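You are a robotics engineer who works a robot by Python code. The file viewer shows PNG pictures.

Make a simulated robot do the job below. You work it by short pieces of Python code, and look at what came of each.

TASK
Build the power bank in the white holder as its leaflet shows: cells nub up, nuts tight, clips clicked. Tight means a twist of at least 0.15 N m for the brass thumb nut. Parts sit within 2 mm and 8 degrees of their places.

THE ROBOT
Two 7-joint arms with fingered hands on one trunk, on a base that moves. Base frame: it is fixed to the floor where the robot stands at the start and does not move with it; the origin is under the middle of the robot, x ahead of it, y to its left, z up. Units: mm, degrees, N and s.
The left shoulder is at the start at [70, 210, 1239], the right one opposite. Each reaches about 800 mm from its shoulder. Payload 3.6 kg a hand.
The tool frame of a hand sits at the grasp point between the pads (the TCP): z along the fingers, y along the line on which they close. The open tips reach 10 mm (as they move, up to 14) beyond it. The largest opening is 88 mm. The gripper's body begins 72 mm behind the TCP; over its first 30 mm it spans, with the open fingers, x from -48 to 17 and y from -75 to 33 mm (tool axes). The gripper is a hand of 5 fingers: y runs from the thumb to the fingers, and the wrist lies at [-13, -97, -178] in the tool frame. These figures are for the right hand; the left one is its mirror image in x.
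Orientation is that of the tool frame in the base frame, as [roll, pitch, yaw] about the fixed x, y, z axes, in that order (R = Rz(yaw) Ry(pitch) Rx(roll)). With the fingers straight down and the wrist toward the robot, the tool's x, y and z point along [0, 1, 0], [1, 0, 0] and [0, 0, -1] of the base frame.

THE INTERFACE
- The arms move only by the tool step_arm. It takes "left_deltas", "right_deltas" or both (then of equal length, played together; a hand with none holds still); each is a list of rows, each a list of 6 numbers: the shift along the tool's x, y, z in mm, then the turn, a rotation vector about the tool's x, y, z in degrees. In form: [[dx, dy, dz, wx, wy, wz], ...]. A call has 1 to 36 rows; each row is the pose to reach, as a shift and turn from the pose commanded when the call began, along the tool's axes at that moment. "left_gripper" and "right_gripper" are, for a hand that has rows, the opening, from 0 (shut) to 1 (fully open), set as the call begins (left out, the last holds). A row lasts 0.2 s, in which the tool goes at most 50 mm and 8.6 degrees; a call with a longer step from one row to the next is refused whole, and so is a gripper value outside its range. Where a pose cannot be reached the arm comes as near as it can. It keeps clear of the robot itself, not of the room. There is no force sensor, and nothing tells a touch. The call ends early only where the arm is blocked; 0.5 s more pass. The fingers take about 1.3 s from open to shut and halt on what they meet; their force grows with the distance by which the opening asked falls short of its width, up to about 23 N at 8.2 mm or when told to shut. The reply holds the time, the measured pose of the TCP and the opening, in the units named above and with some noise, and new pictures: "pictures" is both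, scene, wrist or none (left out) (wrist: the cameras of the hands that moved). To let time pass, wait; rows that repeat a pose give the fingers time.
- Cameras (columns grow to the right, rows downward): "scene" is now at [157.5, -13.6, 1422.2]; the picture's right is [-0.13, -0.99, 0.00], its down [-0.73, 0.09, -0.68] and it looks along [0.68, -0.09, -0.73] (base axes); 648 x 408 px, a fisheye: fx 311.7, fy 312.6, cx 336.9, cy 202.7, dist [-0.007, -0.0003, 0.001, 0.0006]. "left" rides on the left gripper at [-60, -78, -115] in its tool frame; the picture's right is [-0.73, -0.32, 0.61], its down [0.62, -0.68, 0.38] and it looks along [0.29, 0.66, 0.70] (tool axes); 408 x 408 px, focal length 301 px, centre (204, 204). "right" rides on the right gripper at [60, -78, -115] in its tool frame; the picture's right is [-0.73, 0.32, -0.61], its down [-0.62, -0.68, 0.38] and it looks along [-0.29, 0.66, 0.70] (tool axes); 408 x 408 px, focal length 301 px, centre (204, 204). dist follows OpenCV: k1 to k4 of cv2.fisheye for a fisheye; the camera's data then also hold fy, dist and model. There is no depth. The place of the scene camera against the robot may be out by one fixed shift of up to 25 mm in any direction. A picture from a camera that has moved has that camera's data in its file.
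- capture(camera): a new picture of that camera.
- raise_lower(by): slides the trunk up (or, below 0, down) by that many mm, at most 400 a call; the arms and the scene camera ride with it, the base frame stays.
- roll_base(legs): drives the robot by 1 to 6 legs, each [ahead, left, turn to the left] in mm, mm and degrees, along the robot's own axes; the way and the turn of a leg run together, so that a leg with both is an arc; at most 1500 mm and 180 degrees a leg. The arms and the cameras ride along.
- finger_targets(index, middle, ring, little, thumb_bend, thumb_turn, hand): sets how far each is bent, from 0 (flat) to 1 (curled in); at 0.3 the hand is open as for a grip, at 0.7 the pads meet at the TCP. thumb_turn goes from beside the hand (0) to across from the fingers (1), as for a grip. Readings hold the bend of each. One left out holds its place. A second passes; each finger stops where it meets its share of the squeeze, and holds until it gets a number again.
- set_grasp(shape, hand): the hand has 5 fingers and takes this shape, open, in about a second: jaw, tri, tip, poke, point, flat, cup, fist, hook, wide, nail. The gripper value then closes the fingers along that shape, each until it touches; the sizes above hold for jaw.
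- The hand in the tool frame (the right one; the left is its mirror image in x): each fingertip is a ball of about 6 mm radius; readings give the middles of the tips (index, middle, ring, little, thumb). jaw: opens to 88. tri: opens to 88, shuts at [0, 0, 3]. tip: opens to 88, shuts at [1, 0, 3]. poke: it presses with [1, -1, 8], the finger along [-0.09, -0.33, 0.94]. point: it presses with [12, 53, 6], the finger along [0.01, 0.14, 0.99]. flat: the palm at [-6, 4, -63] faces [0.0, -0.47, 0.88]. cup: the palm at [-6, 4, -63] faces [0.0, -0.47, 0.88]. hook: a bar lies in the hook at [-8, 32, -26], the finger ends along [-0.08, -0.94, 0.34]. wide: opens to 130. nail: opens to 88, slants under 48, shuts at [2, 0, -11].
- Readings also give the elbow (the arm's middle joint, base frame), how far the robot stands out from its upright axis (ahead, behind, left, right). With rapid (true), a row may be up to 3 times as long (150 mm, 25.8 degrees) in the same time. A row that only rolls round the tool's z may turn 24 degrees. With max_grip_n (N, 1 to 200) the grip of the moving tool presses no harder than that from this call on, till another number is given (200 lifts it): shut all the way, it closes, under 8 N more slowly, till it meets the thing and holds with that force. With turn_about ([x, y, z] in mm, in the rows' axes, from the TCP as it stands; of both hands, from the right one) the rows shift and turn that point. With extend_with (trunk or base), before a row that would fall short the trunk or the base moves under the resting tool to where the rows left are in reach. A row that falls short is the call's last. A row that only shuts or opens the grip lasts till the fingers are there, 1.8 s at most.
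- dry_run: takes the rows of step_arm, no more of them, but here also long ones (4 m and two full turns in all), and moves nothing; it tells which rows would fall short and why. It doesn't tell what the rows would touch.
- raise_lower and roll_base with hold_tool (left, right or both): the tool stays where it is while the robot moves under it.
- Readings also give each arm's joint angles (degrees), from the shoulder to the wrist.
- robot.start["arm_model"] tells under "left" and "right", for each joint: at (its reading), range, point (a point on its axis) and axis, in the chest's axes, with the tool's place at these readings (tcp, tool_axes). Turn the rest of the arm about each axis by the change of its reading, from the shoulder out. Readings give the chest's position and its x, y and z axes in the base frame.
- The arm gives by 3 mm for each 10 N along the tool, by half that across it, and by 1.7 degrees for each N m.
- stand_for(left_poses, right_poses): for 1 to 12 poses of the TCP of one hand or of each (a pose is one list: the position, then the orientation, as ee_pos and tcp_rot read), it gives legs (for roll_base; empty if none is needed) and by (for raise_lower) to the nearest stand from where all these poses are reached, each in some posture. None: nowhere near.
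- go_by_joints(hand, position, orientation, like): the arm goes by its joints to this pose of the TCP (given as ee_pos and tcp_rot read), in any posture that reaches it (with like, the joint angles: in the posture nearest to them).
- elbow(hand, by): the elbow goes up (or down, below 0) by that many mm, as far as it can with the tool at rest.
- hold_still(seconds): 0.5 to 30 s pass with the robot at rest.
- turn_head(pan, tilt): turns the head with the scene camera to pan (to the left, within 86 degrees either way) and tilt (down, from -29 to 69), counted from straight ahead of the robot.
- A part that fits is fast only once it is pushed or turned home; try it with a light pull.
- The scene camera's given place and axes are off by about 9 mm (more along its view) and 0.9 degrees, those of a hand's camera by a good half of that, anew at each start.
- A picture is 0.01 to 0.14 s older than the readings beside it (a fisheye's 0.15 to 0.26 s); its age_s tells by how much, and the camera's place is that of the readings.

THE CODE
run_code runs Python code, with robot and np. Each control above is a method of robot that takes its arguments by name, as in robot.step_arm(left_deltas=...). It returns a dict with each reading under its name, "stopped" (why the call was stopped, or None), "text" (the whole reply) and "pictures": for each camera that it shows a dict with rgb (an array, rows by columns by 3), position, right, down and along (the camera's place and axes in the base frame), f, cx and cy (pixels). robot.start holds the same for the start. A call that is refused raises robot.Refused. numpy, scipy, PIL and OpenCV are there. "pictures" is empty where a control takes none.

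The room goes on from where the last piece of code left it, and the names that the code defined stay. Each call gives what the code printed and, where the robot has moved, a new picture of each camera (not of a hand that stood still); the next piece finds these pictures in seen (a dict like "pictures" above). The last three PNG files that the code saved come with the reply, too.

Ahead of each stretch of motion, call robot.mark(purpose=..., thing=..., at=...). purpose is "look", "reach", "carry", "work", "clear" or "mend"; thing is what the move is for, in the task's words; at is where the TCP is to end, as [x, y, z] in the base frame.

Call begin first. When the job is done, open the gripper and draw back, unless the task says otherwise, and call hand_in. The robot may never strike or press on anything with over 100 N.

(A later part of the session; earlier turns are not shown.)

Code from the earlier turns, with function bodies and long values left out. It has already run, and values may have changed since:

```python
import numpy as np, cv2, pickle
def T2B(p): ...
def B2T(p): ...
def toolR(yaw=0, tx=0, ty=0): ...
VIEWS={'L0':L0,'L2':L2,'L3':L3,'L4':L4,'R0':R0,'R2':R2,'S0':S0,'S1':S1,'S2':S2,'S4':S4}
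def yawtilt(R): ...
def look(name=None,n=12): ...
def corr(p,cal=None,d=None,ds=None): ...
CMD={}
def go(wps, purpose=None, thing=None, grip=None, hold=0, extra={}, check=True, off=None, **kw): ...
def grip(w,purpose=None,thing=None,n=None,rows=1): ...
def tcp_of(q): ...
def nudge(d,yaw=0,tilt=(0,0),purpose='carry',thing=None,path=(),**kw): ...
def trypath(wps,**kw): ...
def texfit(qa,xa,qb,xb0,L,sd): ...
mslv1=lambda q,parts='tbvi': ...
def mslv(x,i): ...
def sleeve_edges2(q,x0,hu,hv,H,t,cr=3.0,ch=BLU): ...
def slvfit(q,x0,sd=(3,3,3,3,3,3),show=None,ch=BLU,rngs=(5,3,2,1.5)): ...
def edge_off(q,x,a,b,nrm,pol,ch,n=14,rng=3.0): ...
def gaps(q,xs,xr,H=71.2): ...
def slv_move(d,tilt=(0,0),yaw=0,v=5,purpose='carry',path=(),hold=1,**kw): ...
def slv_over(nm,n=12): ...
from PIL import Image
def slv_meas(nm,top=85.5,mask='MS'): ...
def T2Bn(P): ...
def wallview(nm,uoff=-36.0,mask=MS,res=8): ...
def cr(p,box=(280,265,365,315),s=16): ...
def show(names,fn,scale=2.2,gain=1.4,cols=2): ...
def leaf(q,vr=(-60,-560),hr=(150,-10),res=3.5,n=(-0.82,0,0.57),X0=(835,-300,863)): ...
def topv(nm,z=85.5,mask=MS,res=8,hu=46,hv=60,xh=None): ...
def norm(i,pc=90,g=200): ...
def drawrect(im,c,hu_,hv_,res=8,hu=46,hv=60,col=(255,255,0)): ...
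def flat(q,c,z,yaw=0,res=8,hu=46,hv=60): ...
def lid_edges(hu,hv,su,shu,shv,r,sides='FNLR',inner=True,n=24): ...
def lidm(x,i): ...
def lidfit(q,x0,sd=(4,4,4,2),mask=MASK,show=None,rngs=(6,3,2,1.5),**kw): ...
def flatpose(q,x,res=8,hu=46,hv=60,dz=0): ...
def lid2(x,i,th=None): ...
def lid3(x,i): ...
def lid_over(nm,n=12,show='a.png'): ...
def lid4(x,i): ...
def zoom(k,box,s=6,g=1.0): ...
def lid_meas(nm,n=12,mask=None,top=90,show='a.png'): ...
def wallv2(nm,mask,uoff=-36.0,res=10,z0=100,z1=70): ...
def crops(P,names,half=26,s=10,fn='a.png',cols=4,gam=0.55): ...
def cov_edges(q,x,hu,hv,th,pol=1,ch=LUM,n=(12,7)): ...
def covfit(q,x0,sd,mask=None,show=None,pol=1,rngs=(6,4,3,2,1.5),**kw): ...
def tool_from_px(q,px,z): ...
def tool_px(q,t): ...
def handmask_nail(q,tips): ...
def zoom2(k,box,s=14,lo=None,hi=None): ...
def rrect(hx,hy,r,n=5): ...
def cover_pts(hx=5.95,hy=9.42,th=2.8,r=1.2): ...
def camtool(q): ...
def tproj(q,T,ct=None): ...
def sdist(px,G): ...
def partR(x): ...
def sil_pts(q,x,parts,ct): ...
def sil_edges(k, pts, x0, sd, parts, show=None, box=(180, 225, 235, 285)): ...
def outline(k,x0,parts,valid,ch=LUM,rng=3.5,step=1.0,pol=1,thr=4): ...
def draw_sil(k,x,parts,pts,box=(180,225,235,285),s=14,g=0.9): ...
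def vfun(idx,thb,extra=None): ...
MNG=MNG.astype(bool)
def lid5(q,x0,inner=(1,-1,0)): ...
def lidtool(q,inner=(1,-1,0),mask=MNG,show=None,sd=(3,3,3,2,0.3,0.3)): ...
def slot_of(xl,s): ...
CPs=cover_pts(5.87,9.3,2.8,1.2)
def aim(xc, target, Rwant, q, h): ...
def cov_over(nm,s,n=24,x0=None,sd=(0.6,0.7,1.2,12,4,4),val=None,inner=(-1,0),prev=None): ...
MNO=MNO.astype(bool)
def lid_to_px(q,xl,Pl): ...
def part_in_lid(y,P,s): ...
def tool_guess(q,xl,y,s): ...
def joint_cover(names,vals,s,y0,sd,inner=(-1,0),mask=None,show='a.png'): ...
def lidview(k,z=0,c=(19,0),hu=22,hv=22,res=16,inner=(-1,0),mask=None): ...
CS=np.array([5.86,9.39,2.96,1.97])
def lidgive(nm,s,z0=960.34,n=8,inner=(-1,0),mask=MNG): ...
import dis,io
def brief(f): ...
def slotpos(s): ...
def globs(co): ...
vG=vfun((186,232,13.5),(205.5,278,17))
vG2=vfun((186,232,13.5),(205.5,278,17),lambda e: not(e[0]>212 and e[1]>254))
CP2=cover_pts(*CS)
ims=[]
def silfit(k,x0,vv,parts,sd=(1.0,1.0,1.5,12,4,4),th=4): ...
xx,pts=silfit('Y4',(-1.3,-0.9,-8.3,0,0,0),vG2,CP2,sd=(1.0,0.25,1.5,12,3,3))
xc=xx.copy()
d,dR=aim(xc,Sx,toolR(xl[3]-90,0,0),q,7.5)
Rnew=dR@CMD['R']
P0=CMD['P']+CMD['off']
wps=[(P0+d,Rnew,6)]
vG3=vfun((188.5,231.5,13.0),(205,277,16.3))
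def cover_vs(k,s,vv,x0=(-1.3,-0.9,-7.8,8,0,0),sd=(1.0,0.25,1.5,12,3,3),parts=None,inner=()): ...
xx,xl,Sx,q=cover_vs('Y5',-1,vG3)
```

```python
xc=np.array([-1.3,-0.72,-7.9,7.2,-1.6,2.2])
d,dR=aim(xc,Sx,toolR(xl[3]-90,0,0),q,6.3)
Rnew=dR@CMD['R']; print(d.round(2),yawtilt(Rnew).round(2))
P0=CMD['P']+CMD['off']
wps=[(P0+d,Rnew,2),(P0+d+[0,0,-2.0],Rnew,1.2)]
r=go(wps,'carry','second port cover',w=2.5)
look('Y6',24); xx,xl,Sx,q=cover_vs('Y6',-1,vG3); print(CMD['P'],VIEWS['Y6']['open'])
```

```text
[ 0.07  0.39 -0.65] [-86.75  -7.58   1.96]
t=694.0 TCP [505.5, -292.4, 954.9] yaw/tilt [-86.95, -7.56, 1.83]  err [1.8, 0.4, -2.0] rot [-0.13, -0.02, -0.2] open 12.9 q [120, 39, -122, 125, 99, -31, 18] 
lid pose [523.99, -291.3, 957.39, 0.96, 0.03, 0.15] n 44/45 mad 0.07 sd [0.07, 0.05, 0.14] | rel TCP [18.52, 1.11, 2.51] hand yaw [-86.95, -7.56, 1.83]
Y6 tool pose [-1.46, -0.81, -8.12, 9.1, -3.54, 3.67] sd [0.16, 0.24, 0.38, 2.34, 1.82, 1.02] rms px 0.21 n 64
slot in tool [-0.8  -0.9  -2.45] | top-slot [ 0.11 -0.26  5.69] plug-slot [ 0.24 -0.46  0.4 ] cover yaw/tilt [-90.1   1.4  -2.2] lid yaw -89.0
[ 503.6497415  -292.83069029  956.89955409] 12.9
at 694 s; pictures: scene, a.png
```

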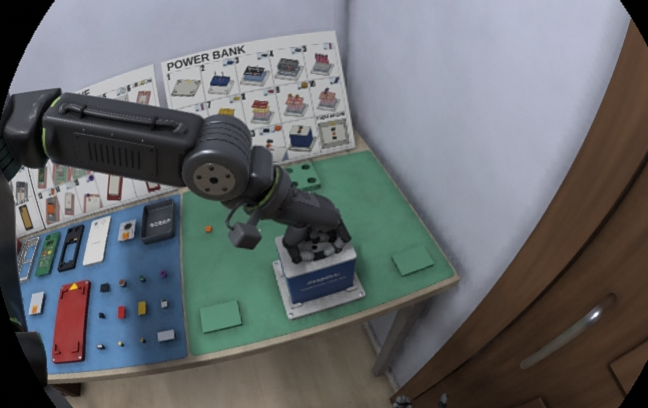

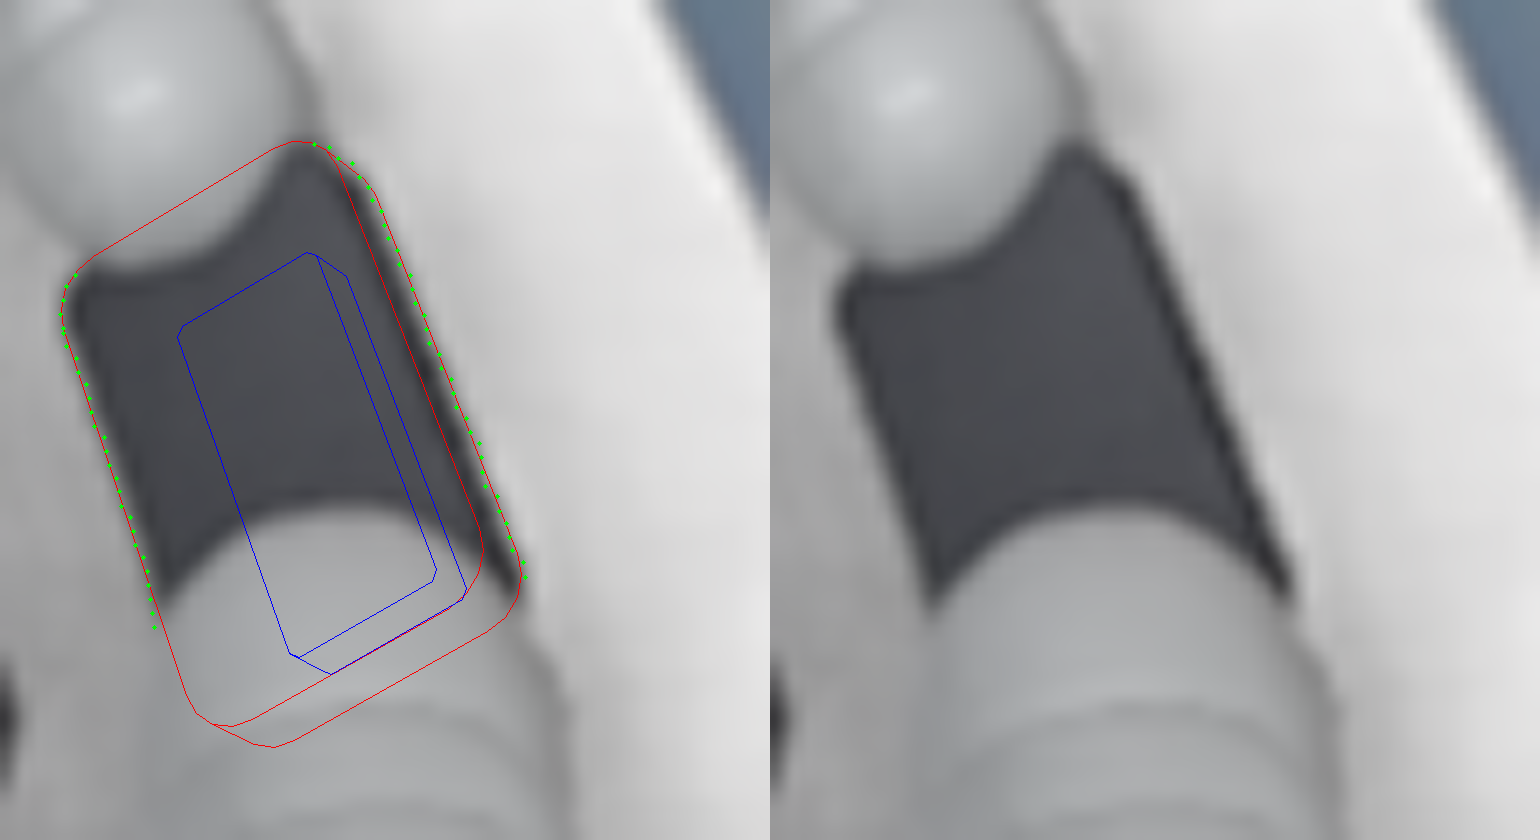

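```python
r=nudge((-0.2,0.65,-0.1),purpose='carry',thing='second port cover',path=[(-0.2,0.6,0.7)],v=0.8)
look('Y7',24); xx,xl,Sx,q=cover_vs('Y7',-1,vG3); print(CMD['P'],VIEWS['Y7']['open'])
Image.fromarray(np.hstack([zoom(k,(178,222,230,290),9,0.8) for k in ('Y5','Y6','Y7')])).save('b.png')
```

```text
t=695.2 TCP [505.1, -292.3, 954.5] yaw/tilt [-86.96, -7.54, 1.91]  err [1.7, -0.2, -2.3] rot [-0.06, -0.04, -0.21] open 12.8 q [120, 39, -122, 125, 99, -31, 18] 
lid pose [524.05, -291.28, 957.32, 0.88, -0.1, 0.04] n 44/45 mad 0.07 sd [0.07, 0.05, 0.14] | rel TCP [18.9, 1.06, 2.82] hand yaw [-86.96, -7.54, 1.91]
Y7 tool pose [-0.96, -0.77, -7.79, 9.21, -2.77, 1.59] sd [0.17, 0.26, 0.42, 3.1, 2.04, 1.08] rms px 0.29 n 64
slot in tool [-0.46 -0.87 -2.77] | top-slot [ 0.18 -0.26  5.04] plug-slot [ 0.34 -0.35 -0.26] cover yaw/tilt [-88.2   1.6  -1. ] lid yaw -89.1
[ 503.4497415  -292.18069029  956.79955409] 12.8
at 695 s; pictures: scene, a.png, b.png
```

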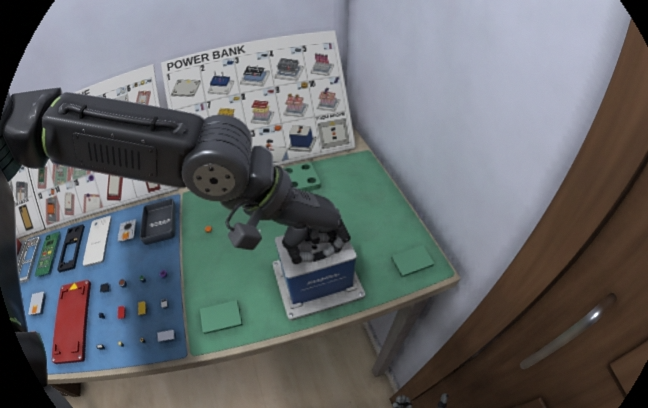

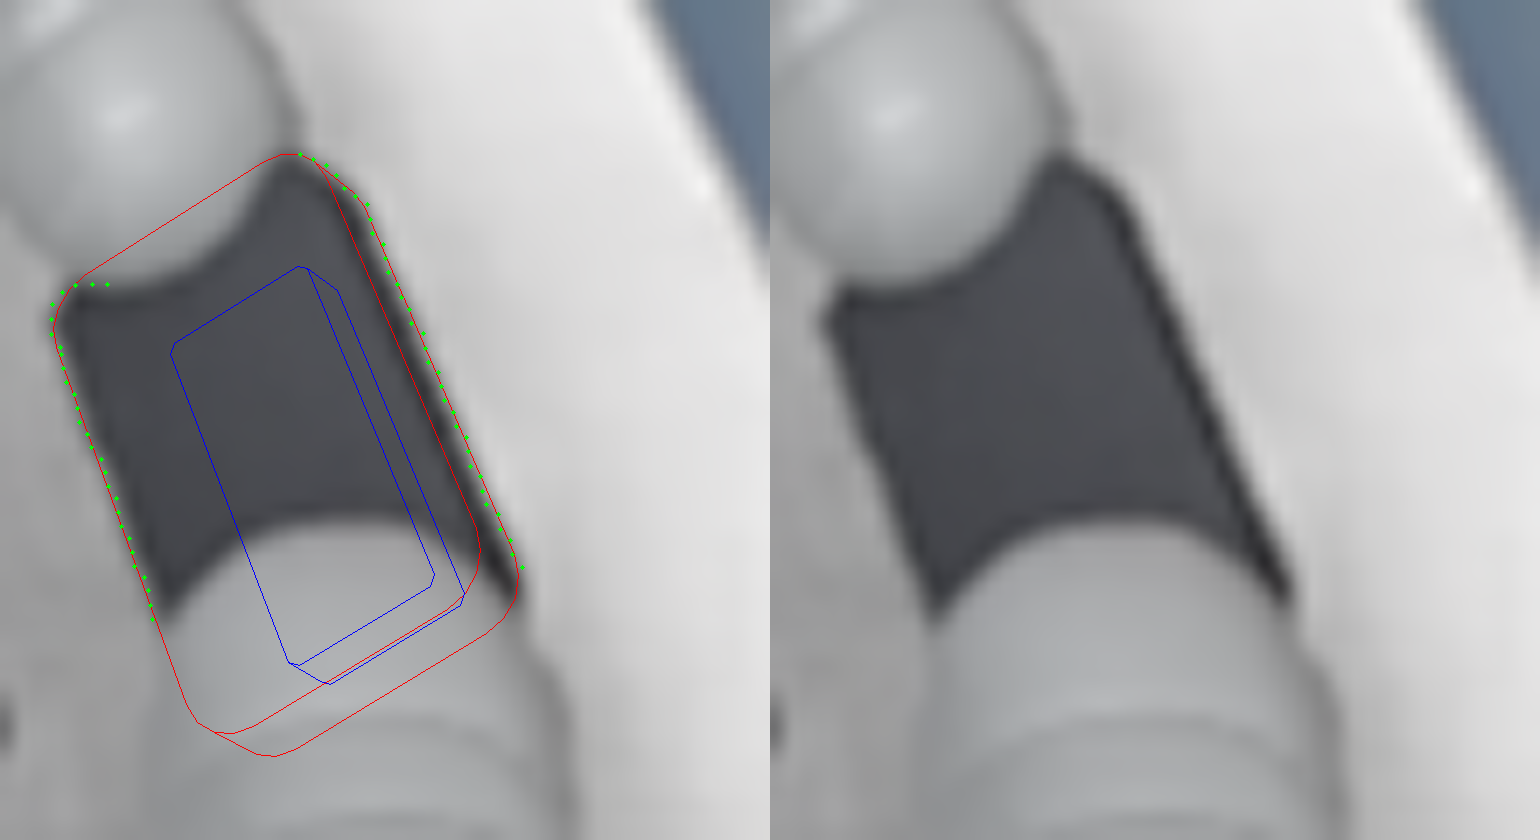

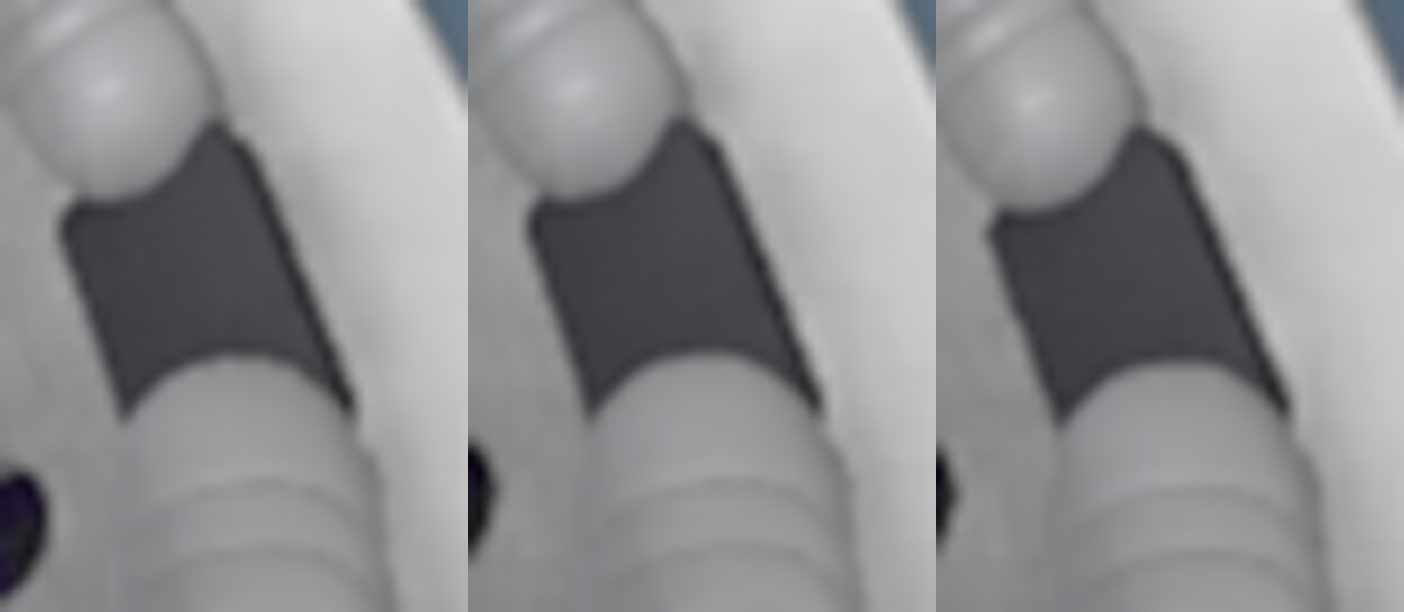

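```python
r=grip(28,'clear','second port cover',rows=1)
look('Y8',24)
vO=vfun((182,222,14),(209.5,291,17))
def jc(names,vals,s,y0=(0,0,5.0,0,0,0),sd=(1,1,1.5,4,4,3),inner=(),mask=None):
    return joint_cover(names,vals,s,list(y0)+list(CS),np.array(list(sd)+[0.02,0.02,0.02,0.02]),inner=inner,mask=mask)
y,D=jc(['Y8'],[vO],-1)
Image.fromarray(zoom('Y8',(165,205,245,305),9,0.8)).save('b.png')
```

```text
t=696.9 TCP [503.7, -292.4, 955.1] yaw/tilt [-87.04, -7.54, 1.69]  err [0.3, -0.3, -1.7] rot [-0.27, -0.05, -0.29] open 31.3 q [119, 39, -122, 126, 99, -31, 18] 
   tips [-1.3, 21.8, -11.4] [-1.5, -20.9, -10.4] bend [0.64, 0.93, 0.95, 0.96, 0.47, 1.0]
lid pose [522.36, -292.21, 958.42, 0.81, -0.07, 0.13] n 48/49 mad 0.06 sd [0.06, 0.05, 0.13] | rel TCP [18.62, 0.23, 3.35] hand yaw [-87.04, -7.54, 1.69]
du dv ztop roll pitch yaw hx hy th r [0.34, 0.06, 4.56, -0.32, -0.69, 0.6, 5.86, 9.39, 2.96, 1.97] 
 sd [0.17, 0.26, 0.45, 0.92, 0.65, 0.33, 0.02, 0.02, 0.02, 0.02] rms 0.17 108
at 697 s; pictures: scene, left, a.png, b.png
```

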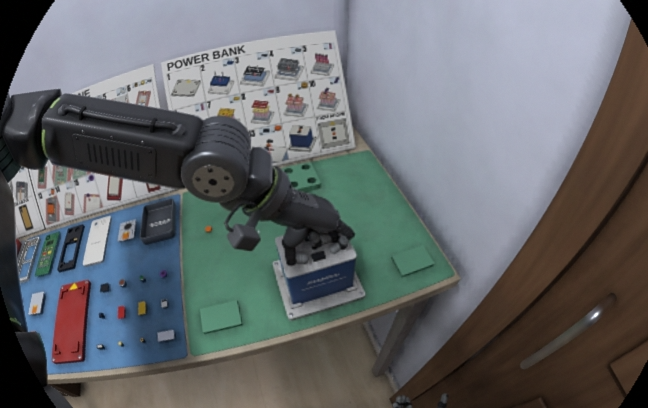

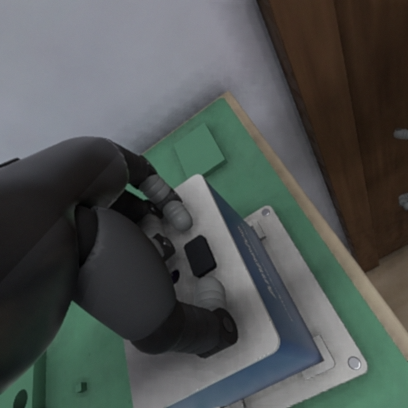

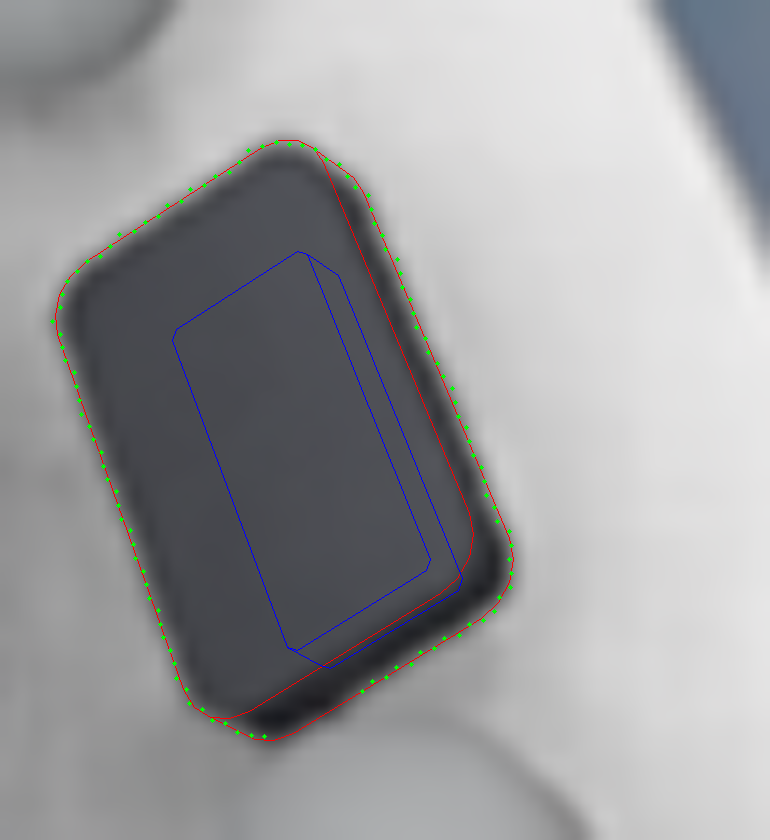

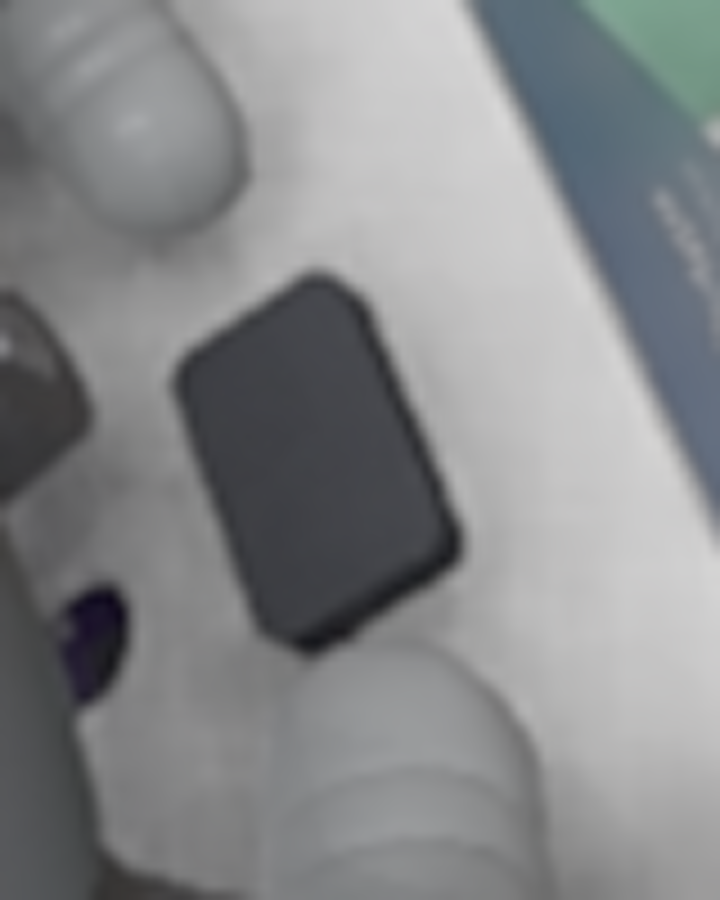

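```python
q,xl=D[0][0],D[0][1]; Pn,Rn=tcp_of(q); Sx=slot_of(xl,-1)
Rw=toolR(-89.1,0,0)
Pt=Sx-B2T(Rw@np.array([-2.8,-1.5,4.2]))
d=Pt-Pn; d[2]=(960.34+4.2)-CMD['P'][2]; print(d.round(2))
P0=CMD['P']+CMD['off']
r=go([(P0+[0.3*d[0],0.3*d[1],5],toolR(-88,-4,1),5),(P0+d,Rw,5)],'reach','second port cover',w=4)
look('Y9',24)
y,D=jc(['Y8','Y9'],[vO,vO],-1)
q,xl=D[1][0],D[1][1]; Pn,Rn=tcp_of(q); Sx=slot_of(xl,-1); print('slot in tool',(Rn.T@T2B(Sx-Pn)).round(2),CMD['P'])
```

```text
[ 2.41 -1.49  7.74]
t=698.4 TCP [507.5, -294.3, 961.6] yaw/tilt [-89.14, 0.03, -0.49]  err [1.6, -0.6, -2.9] rot [-0.49, -0.04, -0.04] open 27.7 q [121, 40, -122, 129, 86, -31, 25] 
lid pose [522.36, -292.21, 958.42, 0.81, -0.07, 0.13] n 48/49 mad 0.06 sd [0.06, 0.05, 0.13] | rel TCP [18.62, 0.23, 3.35] hand yaw [-87.04, -7.54, 1.69]
lid pose [523.59, -292.0, 958.47, 0.96, -0.07, 0.05] n 50/51 mad 0.06 sd [0.08, 0.07, 0.14] | rel TCP [16.11, 2.25, -3.14] hand yaw [-89.14, 0.03, -0.49]
du dv ztop roll pitch yaw hx hy th r [0.14, 0.37, 5.08, -0.54, 0.02, 0.93, 5.85, 9.39, 2.96, 1.97] 
 sd [0.1, 0.15, 0.24, 0.67, 0.42, 0.23, 0.02, 0.02, 0.02, 0.02] rms 0.18 200
slot in tool [-2.9 -2.   3.1] [ 505.85984707 -293.67344624  964.54      ]
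at 698 s; pictures: scene, left, a.png
```

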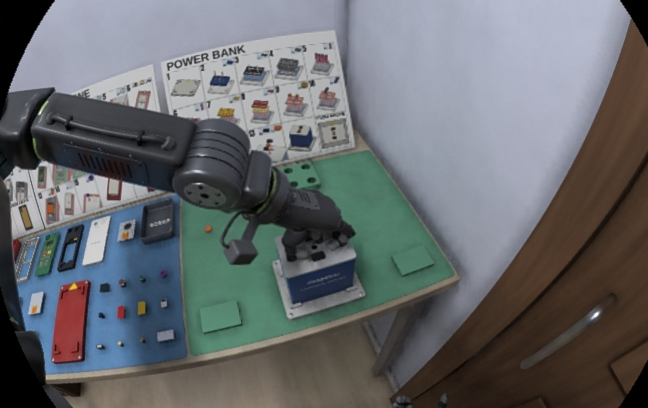

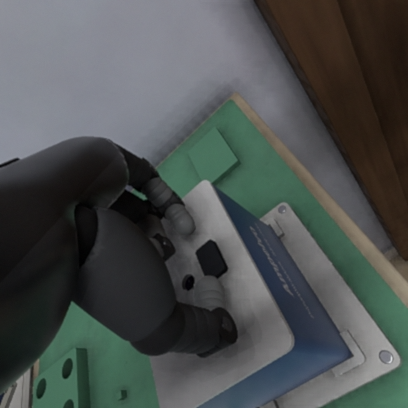

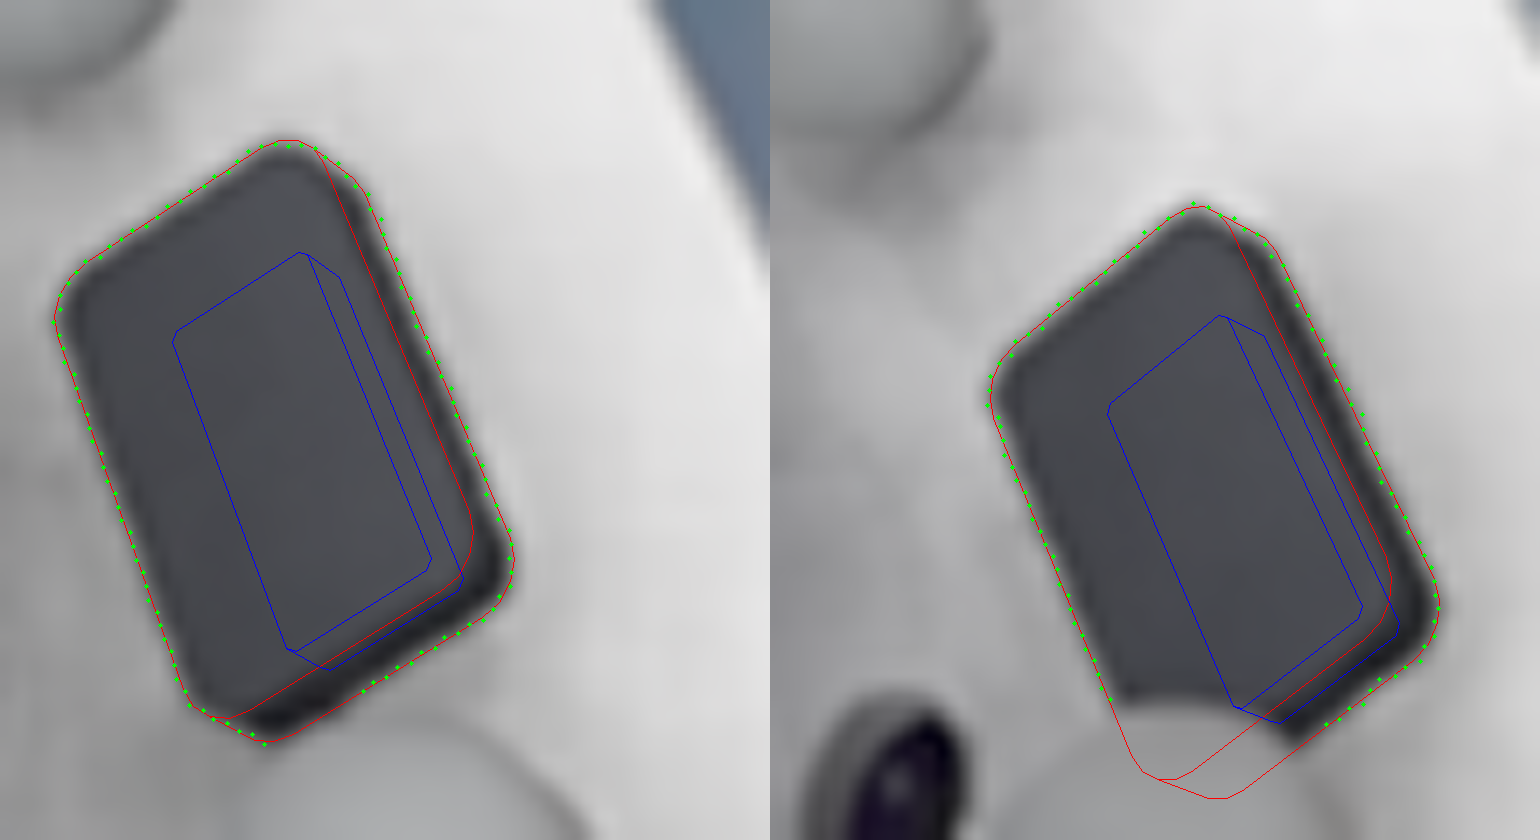

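```python
y1,D1=jc(['X9','X10'],[vO,vO],1,inner=(-1,0))
r=grip(0,'work','second port cover',12)
dv=B2T(Rn@np.array([-0.1,-0.6,0])); dv[2]=0
r=nudge(dv+[0,0,-10.9],purpose='work',thing='second port cover',path=[dv+[0,0,-2.5]],v=2.5,hold=1)
print(CMD['P'])
t_=lidgive('Y10',-1,z0=960.34,n=16,inner=(),mask=MNG)
Image.fromarray(np.hstack([zoom(k,(170,215,245,300),7,0.8) for k in ('X12','Y10')])).save('b.png')
```

```text
lid pose [522.55, -291.75, 957.56, 1.13, -0.52, -0.35] n 94/99 mad 0.09 sd [0.04, 0.04, 0.12] | rel TCP [-19.26, 1.53, 0.44] hand yaw [-90.18, -24.0, -0.28]
lid pose [522.88, -291.86, 958.7, 0.89, -0.07, 0.21] n 87/89 mad 0.10 sd [0.04, 0.05, 0.13] | rel TCP [-19.99, 0.73, -6.19] hand yaw [-88.98, 0.06, -0.24]
du dv ztop roll pitch yaw hx hy th r [-0.06, -0.15, 4.96, 0.04, -0.31, 1.85, 5.86, 9.39, 2.96, 1.97] 
 sd [0.02, 0.05, 0.07, 0.64, 0.36, 0.17, 0.01, 0.02, 0.02, 0.02] rms 0.18 187
t=700.3 TCP [507.6, -294.2, 961.5] yaw/tilt [-89.12, 0.02, -0.45]  err [1.7, -0.5, -3.0] rot [-0.45, -0.03, -0.02] open 0.0 q [121, 40, -122, 129, 86, -32, 25] 
   tips [-2.9, 4.0, -9.4] [-1.9, -4.9, -10.9] bend [0.75, 0.93, 0.95, 0.96, 0.56, 1.0]
t=702.0 TCP [506.4, -294.2, 956.8] yaw/tilt [-89.16, -0.07, -0.76]  err [0.7, -1.1, 3.1] rot [-0.77, 0.06, -0.06] open 0.0 q [120, 40, -122, 129, 84, -31, 26] 
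[ 505.75087421 -293.07503371  953.64      ]
lid pose [522.74, -291.8, 957.93, 0.93, 0.03, -0.01] n 50/50 mad 0.09 sd [0.08, 0.07, 0.14] | rel TCP [16.34, 2.42, 1.15] hand yaw [-89.16, -0.07, -0.76]
seat in tool [-2.66 -2.14 -1.18] give 5.52 [[-4.0, 2.1, -12.6], [-1.8, -5.7, -12.3]] 0.0
at 702 s; pictures: scene, left, a.png, b.png
```

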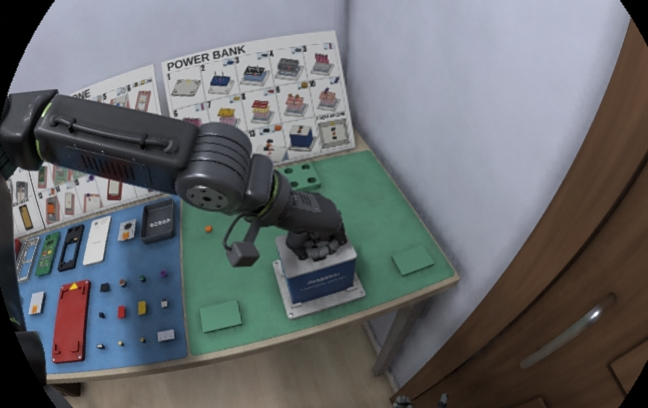

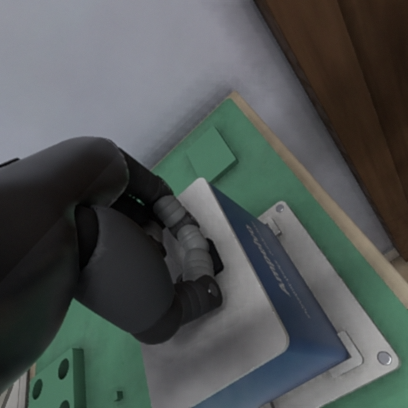

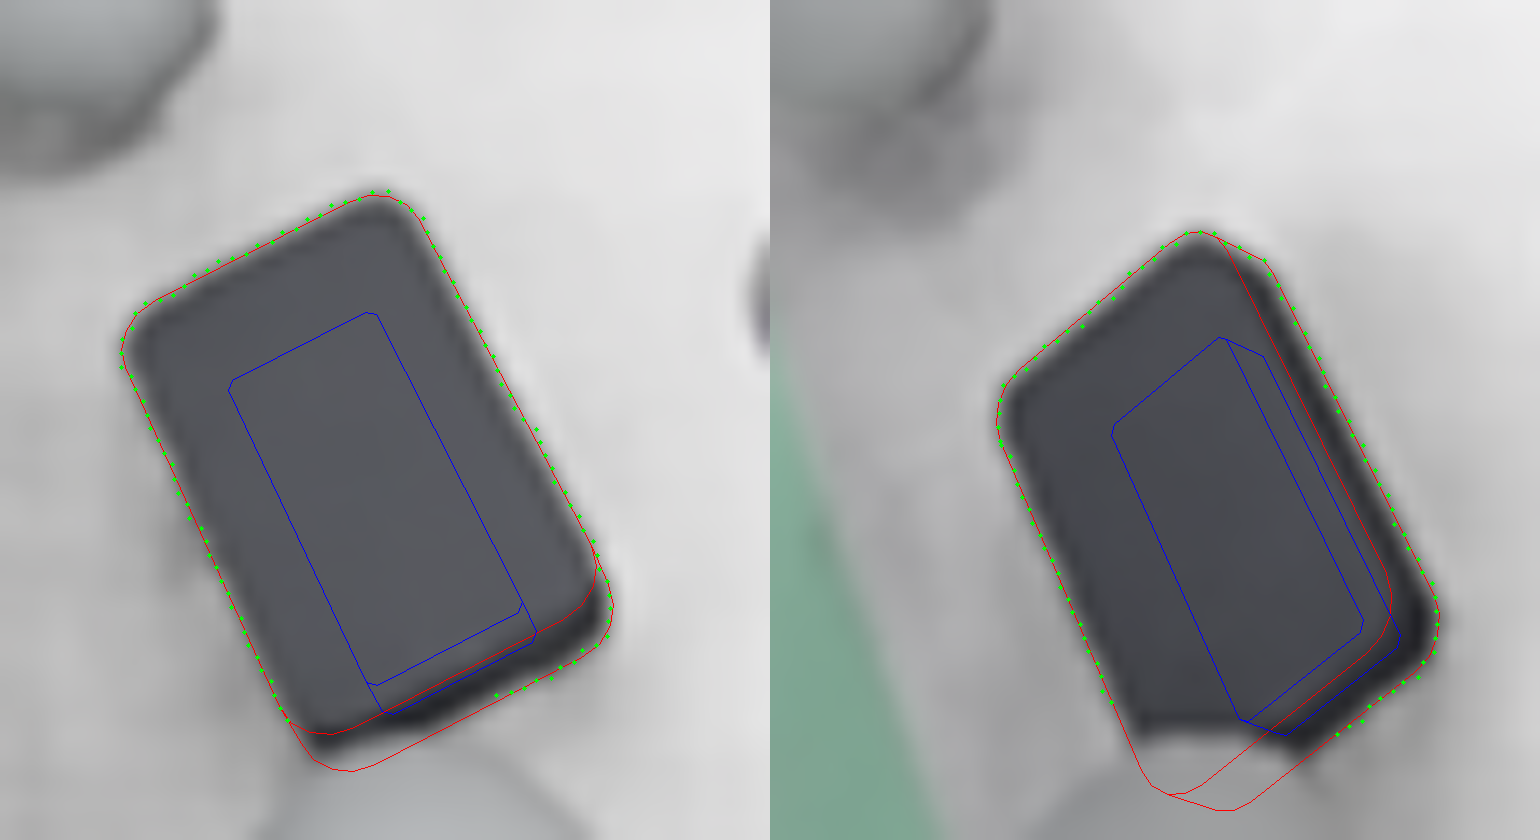

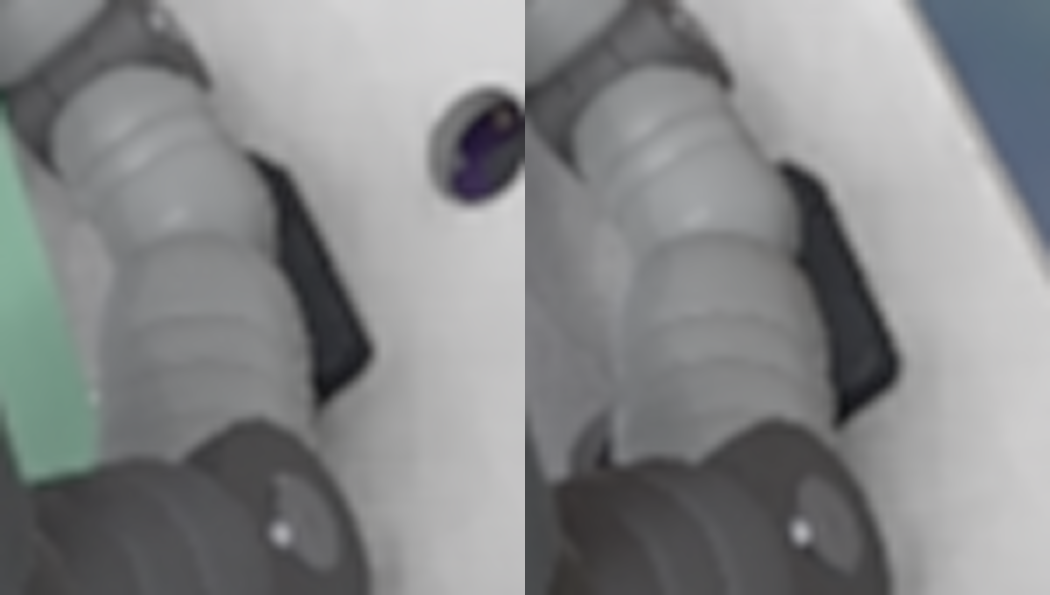

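```python
for k in ('X12','X13','X14'):
    qq=corr(VIEWS[k]); Pk,Rk=tcp_of(qq); xlk=lidtool(qq,inner=(-1,0),mask=MNG if k!='X14' else MNO); print(k,(Rk.T@T2B(slot_of(xlk,1)-Pk)).round(2))
r=nudge((0,0,-2.6),purpose='work',thing='second port cover',v=2.0)
t_=lidgive('Y11',-1,z0=960.34,n=16,inner=(),mask=MNG)
Image.fromarray(np.hstack([zoom(k,(170,215,245,300),7,0.8) for k in ('X13','Y11')])).save('b.png')
```

```text
lid pose [523.79, -291.55, 958.12, 0.75, -0.13, 0.26] n 88/89 mad 0.08 sd [0.04, 0.05, 0.11] | rel TCP [-21.48, 0.69, 0.8] hand yaw [-89.08, 0.11, -0.52]
X12 [-2.43 -0.97 -0.72]
lid pose [523.38, -291.32, 958.06, 0.84, 0.0, 0.27] n 88/89 mad 0.07 sd [0.04, 0.05, 0.11] | rel TCP [-21.53, 0.95, 1.5] hand yaw [-89.03, 0.15, -0.59]
X13 [-2.47 -1.25 -1.43]
lid pose [524.69, -292.46, 957.64, 0.86, 0.06, 0.07] n 85/87 mad 0.08 sd [0.04, 0.06, 0.13] | rel TCP [-21.62, 0.2, 3.5] hand yaw [-89.08, 0.03, -0.16]
X14 [-2.57 -0.52 -3.47]
t=702.6 TCP [506.2, -294.0, 956.4] yaw/tilt [-89.16, -0.08, -0.86]  err [0.4, -1.0, 5.4] rot [-0.86, 0.07, -0.06] open 0.0 q [120, 40, -122, 129, 84, -31, 26] 
lid pose [522.69, -291.8, 957.78, 0.83, -0.03, -0.01] n 49/49 mad 0.07 sd [0.08, 0.07, 0.14] | rel TCP [16.49, 2.24, 1.38] hand yaw [-89.16, -0.08, -0.86]
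seat in tool [-2.52 -1.98 -1.4 ] give 7.90 [[-4.0, 2.1, -12.6], [-1.6, -5.4, -12.3]] 0.0
at 703 s; pictures: scene, b.png
```

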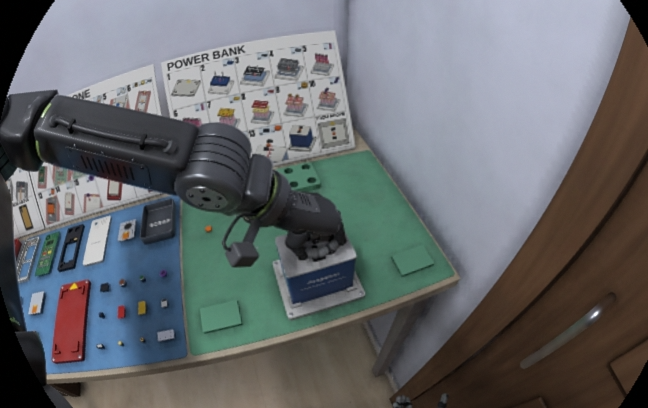

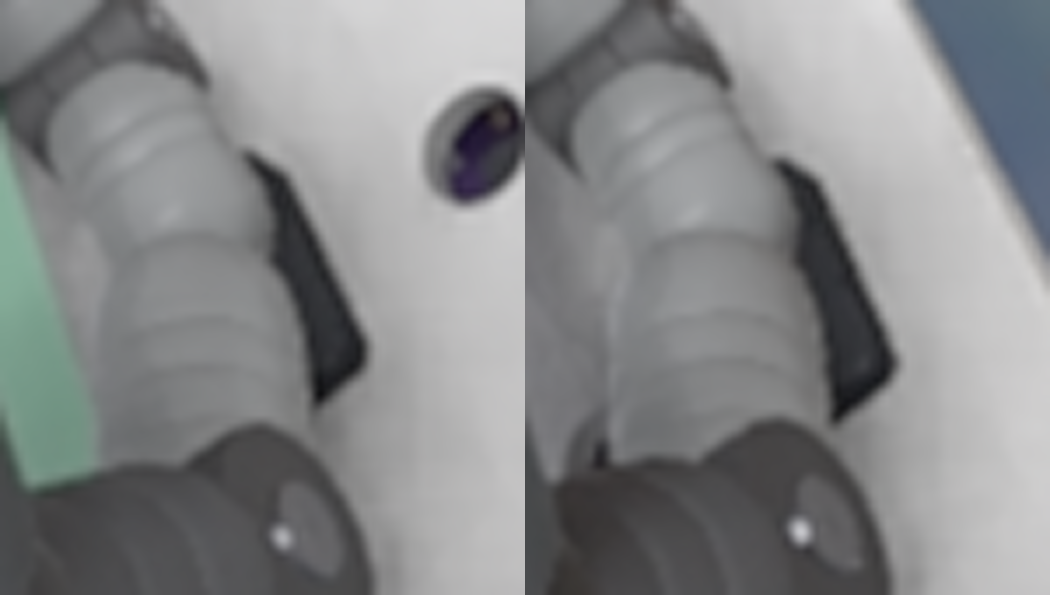

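```python
r=nudge((0,0,962.0-CMD['P'][2]),purpose='work',thing='second port cover',v=6)
dv=B2T(Rn@np.array([-0.6,-0.6,0])); dv[2]=0
r=nudge(dv+[0,0,957.1-CMD['P'][2]],purpose='work',thing='second port cover',path=[dv*0.5+[0,0,0.2],dv+[0,0,0.1]],v=2.5,grip=28,extra={'max_grip_n':8}) if False else None
P0=CMD['P']+CMD['off']; R_=CMD['R']
r=go([(P0+dv,R_,0.4),(P0+dv+[0,0,957.1-CMD['P'][2]],R_,2.5)],'work','second port cover',grip=28,extra={'max_grip_n':8})
t_=lidgive('Y12',-1,z0=960.34,n=24,inner=(),mask=MNO)
y,D=jc(['Y12'],[vO],-1,y0=(0,0,3.45,0,0,0))
y1,D1=joint_cover(['X14'],[vO],1,[0,0,3.45,0,0,0]+list(CS),np.array([1,1,1.5,4,4,3,.02,.02,.02,.02]),inner=(-1,0),show=None)
```

```text
t=703.7 TCP [505.3, -292.0, 958.8] yaw/tilt [-89.13, -0.06, -0.5]  err [-0.4, 1.0, -3.2] rot [-0.5, 0.05, -0.03] open 0.0 q [121, 40, -122, 129, 86, -32, 25] 
t=705.9 TCP [506.7, -292.7, 955.9] yaw/tilt [-89.17, -0.08, -0.54]  err [1.6, -0.3, -1.2] rot [-0.54, 0.08, -0.07] open 27.4 q [120, 40, -122, 129, 84, -31, 26] 
lid pose [523.35, -291.91, 958.66, 0.85, -0.1, 0.2] n 51/53 mad 0.08 sd [0.08, 0.07, 0.14] | rel TCP [16.66, 0.83, 2.81] hand yaw [-89.17, -0.08, -0.54]
seat in tool [-2.37 -0.56 -2.88] give 0.36 [[-1.3, 20.2, -10.0], [-0.4, -19.6, -10.4]] 27.4
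lid pose [523.35, -291.91, 958.66, 0.85, -0.1, 0.2] n 51/53 mad 0.08 sd [0.08, 0.07, 0.14] | rel TCP [16.66, 0.83, 2.81] hand yaw [-89.17, -0.08, -0.54]
du dv ztop roll pitch yaw hx hy th r [0.56, -0.63, 2.86, -1.4, -0.96, -0.3, 5.85, 9.39, 2.96, 1.97] 
 sd [0.24, 0.33, 0.48, 0.86, 0.57, 0.38, 0.02, 0.02, 0.02, 0.02] rms 0.37 108
lid pose [524.69, -292.46, 957.64, 0.86, 0.06, 0.07] n 85/87 mad 0.08 sd [0.04, 0.06, 0.13] | rel TCP [-21.62, 0.2, 3.5] hand yaw [-89.08, 0.03, -0.16]
du dv ztop roll pitch yaw hx hy th r [0.21, -0.13, 3.35, -0.74, -0.67, 1.71, 5.86, 9.39, 2.96, 1.97] 
 sd [0.22, 0.3, 0.43, 0.77, 0.54, 0.35, 0.02, 0.02, 0.02, 0.02] rms 0.19 107
at 706 s; pictures: scene, left, a.png
```

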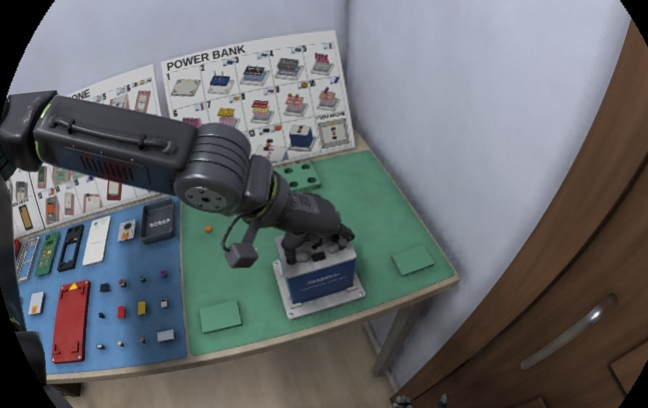

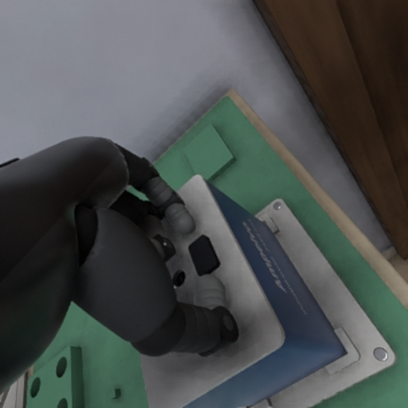

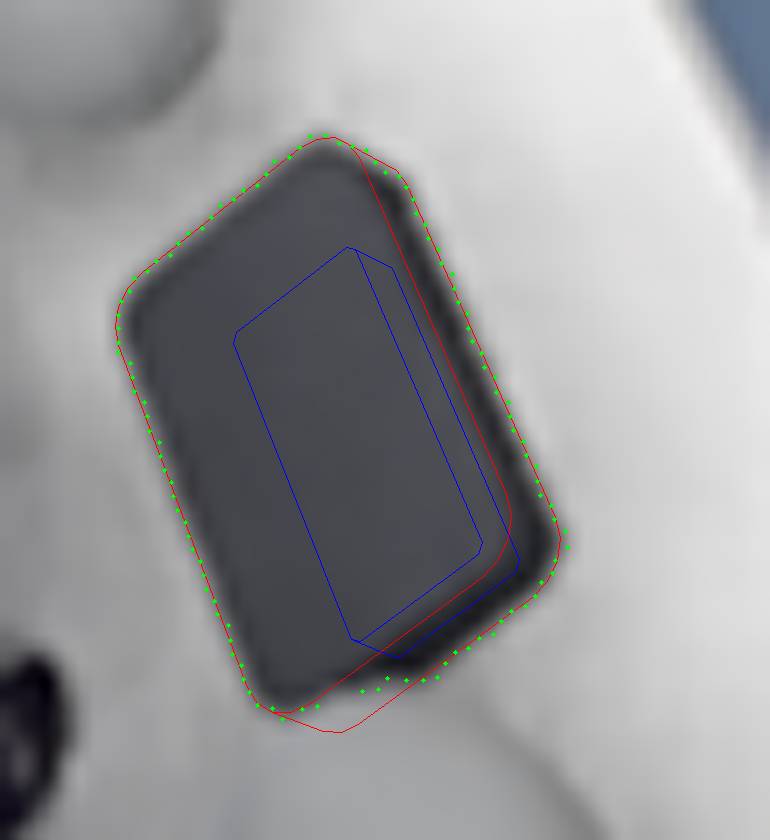

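```python
r=grip(0,'work','second port cover',8)
t0=lidgive('Y13',-1,z0=960.34,n=16,inner=(),mask=MNG)
r=nudge((0,0,2.3),purpose='work',thing='second port cover',v=1.2,hold=1)
t1=lidgive('Y14',-1,z0=960.34,n=16,inner=(),mask=MNG)
vG4=vfun((188.5,231,14.0),(205,278,17))
for k in ('Y13','Y14'): cover_vs(k,-1,vG4,x0=(-2.4,-0.7,-6.3,0,0,0))
Image.fromarray(np.hstack([zoom(k,(170,215,245,300),6,0.8) for k in ('X16','Y13','Y14')])).save('b.png')
```

```text
t=707.8 TCP [507.2, -293.2, 954.8] yaw/tilt [-89.16, -0.01, -0.45]  err [2.0, -0.7, -2.3] rot [-0.45, -0.0, -0.06] open 13.5 q [120, 40, -122, 129, 84, -31, 26] 
   tips [-1.9, 12.0, -10.3] [-0.4, -14.8, -12.2] bend [0.73, 0.99, 0.99, 1.0, 0.5, 1.0]
lid pose [524.03, -291.51, 957.08, 0.83, -0.08, 0.12] n 50/50 mad 0.06 sd [0.08, 0.07, 0.14] | rel TCP [16.85, 1.66, 2.27] hand yaw [-89.16, -0.01, -0.45]
seat in tool [-2.16 -1.4  -2.32] give 0.92 [[-1.9, 12.0, -10.3], [-0.4, -14.8, -12.2]] 13.5
t=708.7 TCP [506.5, -292.6, 957.8] yaw/tilt [-89.17, -0.03, -0.48]  err [1.3, -0.1, -1.6] rot [-0.48, 0.02, -0.07] open 13.4 q [121, 39, -123, 129, 85, -30, 26] 
lid pose [522.92, -291.05, 960.2, 0.74, -0.12, -0.2] n 51/52 mad 0.07 sd [0.08, 0.07, 0.14] | rel TCP [16.43, 1.57, 2.37] hand yaw [-89.17, -0.03, -0.48]
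seat in tool [-2.59 -1.35 -2.31] give -1.37 [[-3.3, 12.2, -10.9], [-2.4, -14.9, -12.1]] 13.4
lid pose [524.03, -291.51, 957.08, 0.83, -0.08, 0.12] n 50/50 mad 0.06 sd [0.08, 0.07, 0.14] | rel TCP [16.85, 1.66, 2.27] hand yaw [-89.16, -0.01, -0.45]
Y13 tool pose [-1.75, -0.91, -5.41, 0.7, -0.19, -0.04] sd [0.19, 0.3, 0.41, 1.11, 0.77, 0.42] rms px 0.28 n 66
slot in tool [-2.16 -1.4  -2.32] | top-slot [ 0.42 -0.45  3.09] plug-slot [ 0.49 -0.51 -2.21] cover yaw/tilt [-89.1   0.7  -0.6] lid yaw -89.2
lid pose [522.92, -291.05, 960.2, 0.74, -0.12, -0.2] n 51/52 mad 0.07 sd [0.08, 0.07, 0.14] | rel TCP [16.43, 1.57, 2.37] hand yaw [-89.17, -0.03, -0.48]
Y14 tool pose [-2.16, -0.88, -5.25, 1.18, -0.03, 0.12] sd [0.18, 0.28, 0.39, 1.12, 0.76, 0.43] rms px 0.33 n 70
slot in tool [-2.59 -1.35 -2.31] | top-slot [ 0.44 -0.43  2.94] plug-slot [ 0.54 -0.48 -2.36] cover yaw/tilt [-89.3   1.2  -0.5] lid yaw -89.3
at 709 s; pictures: scene, left, a.png, b.png
```

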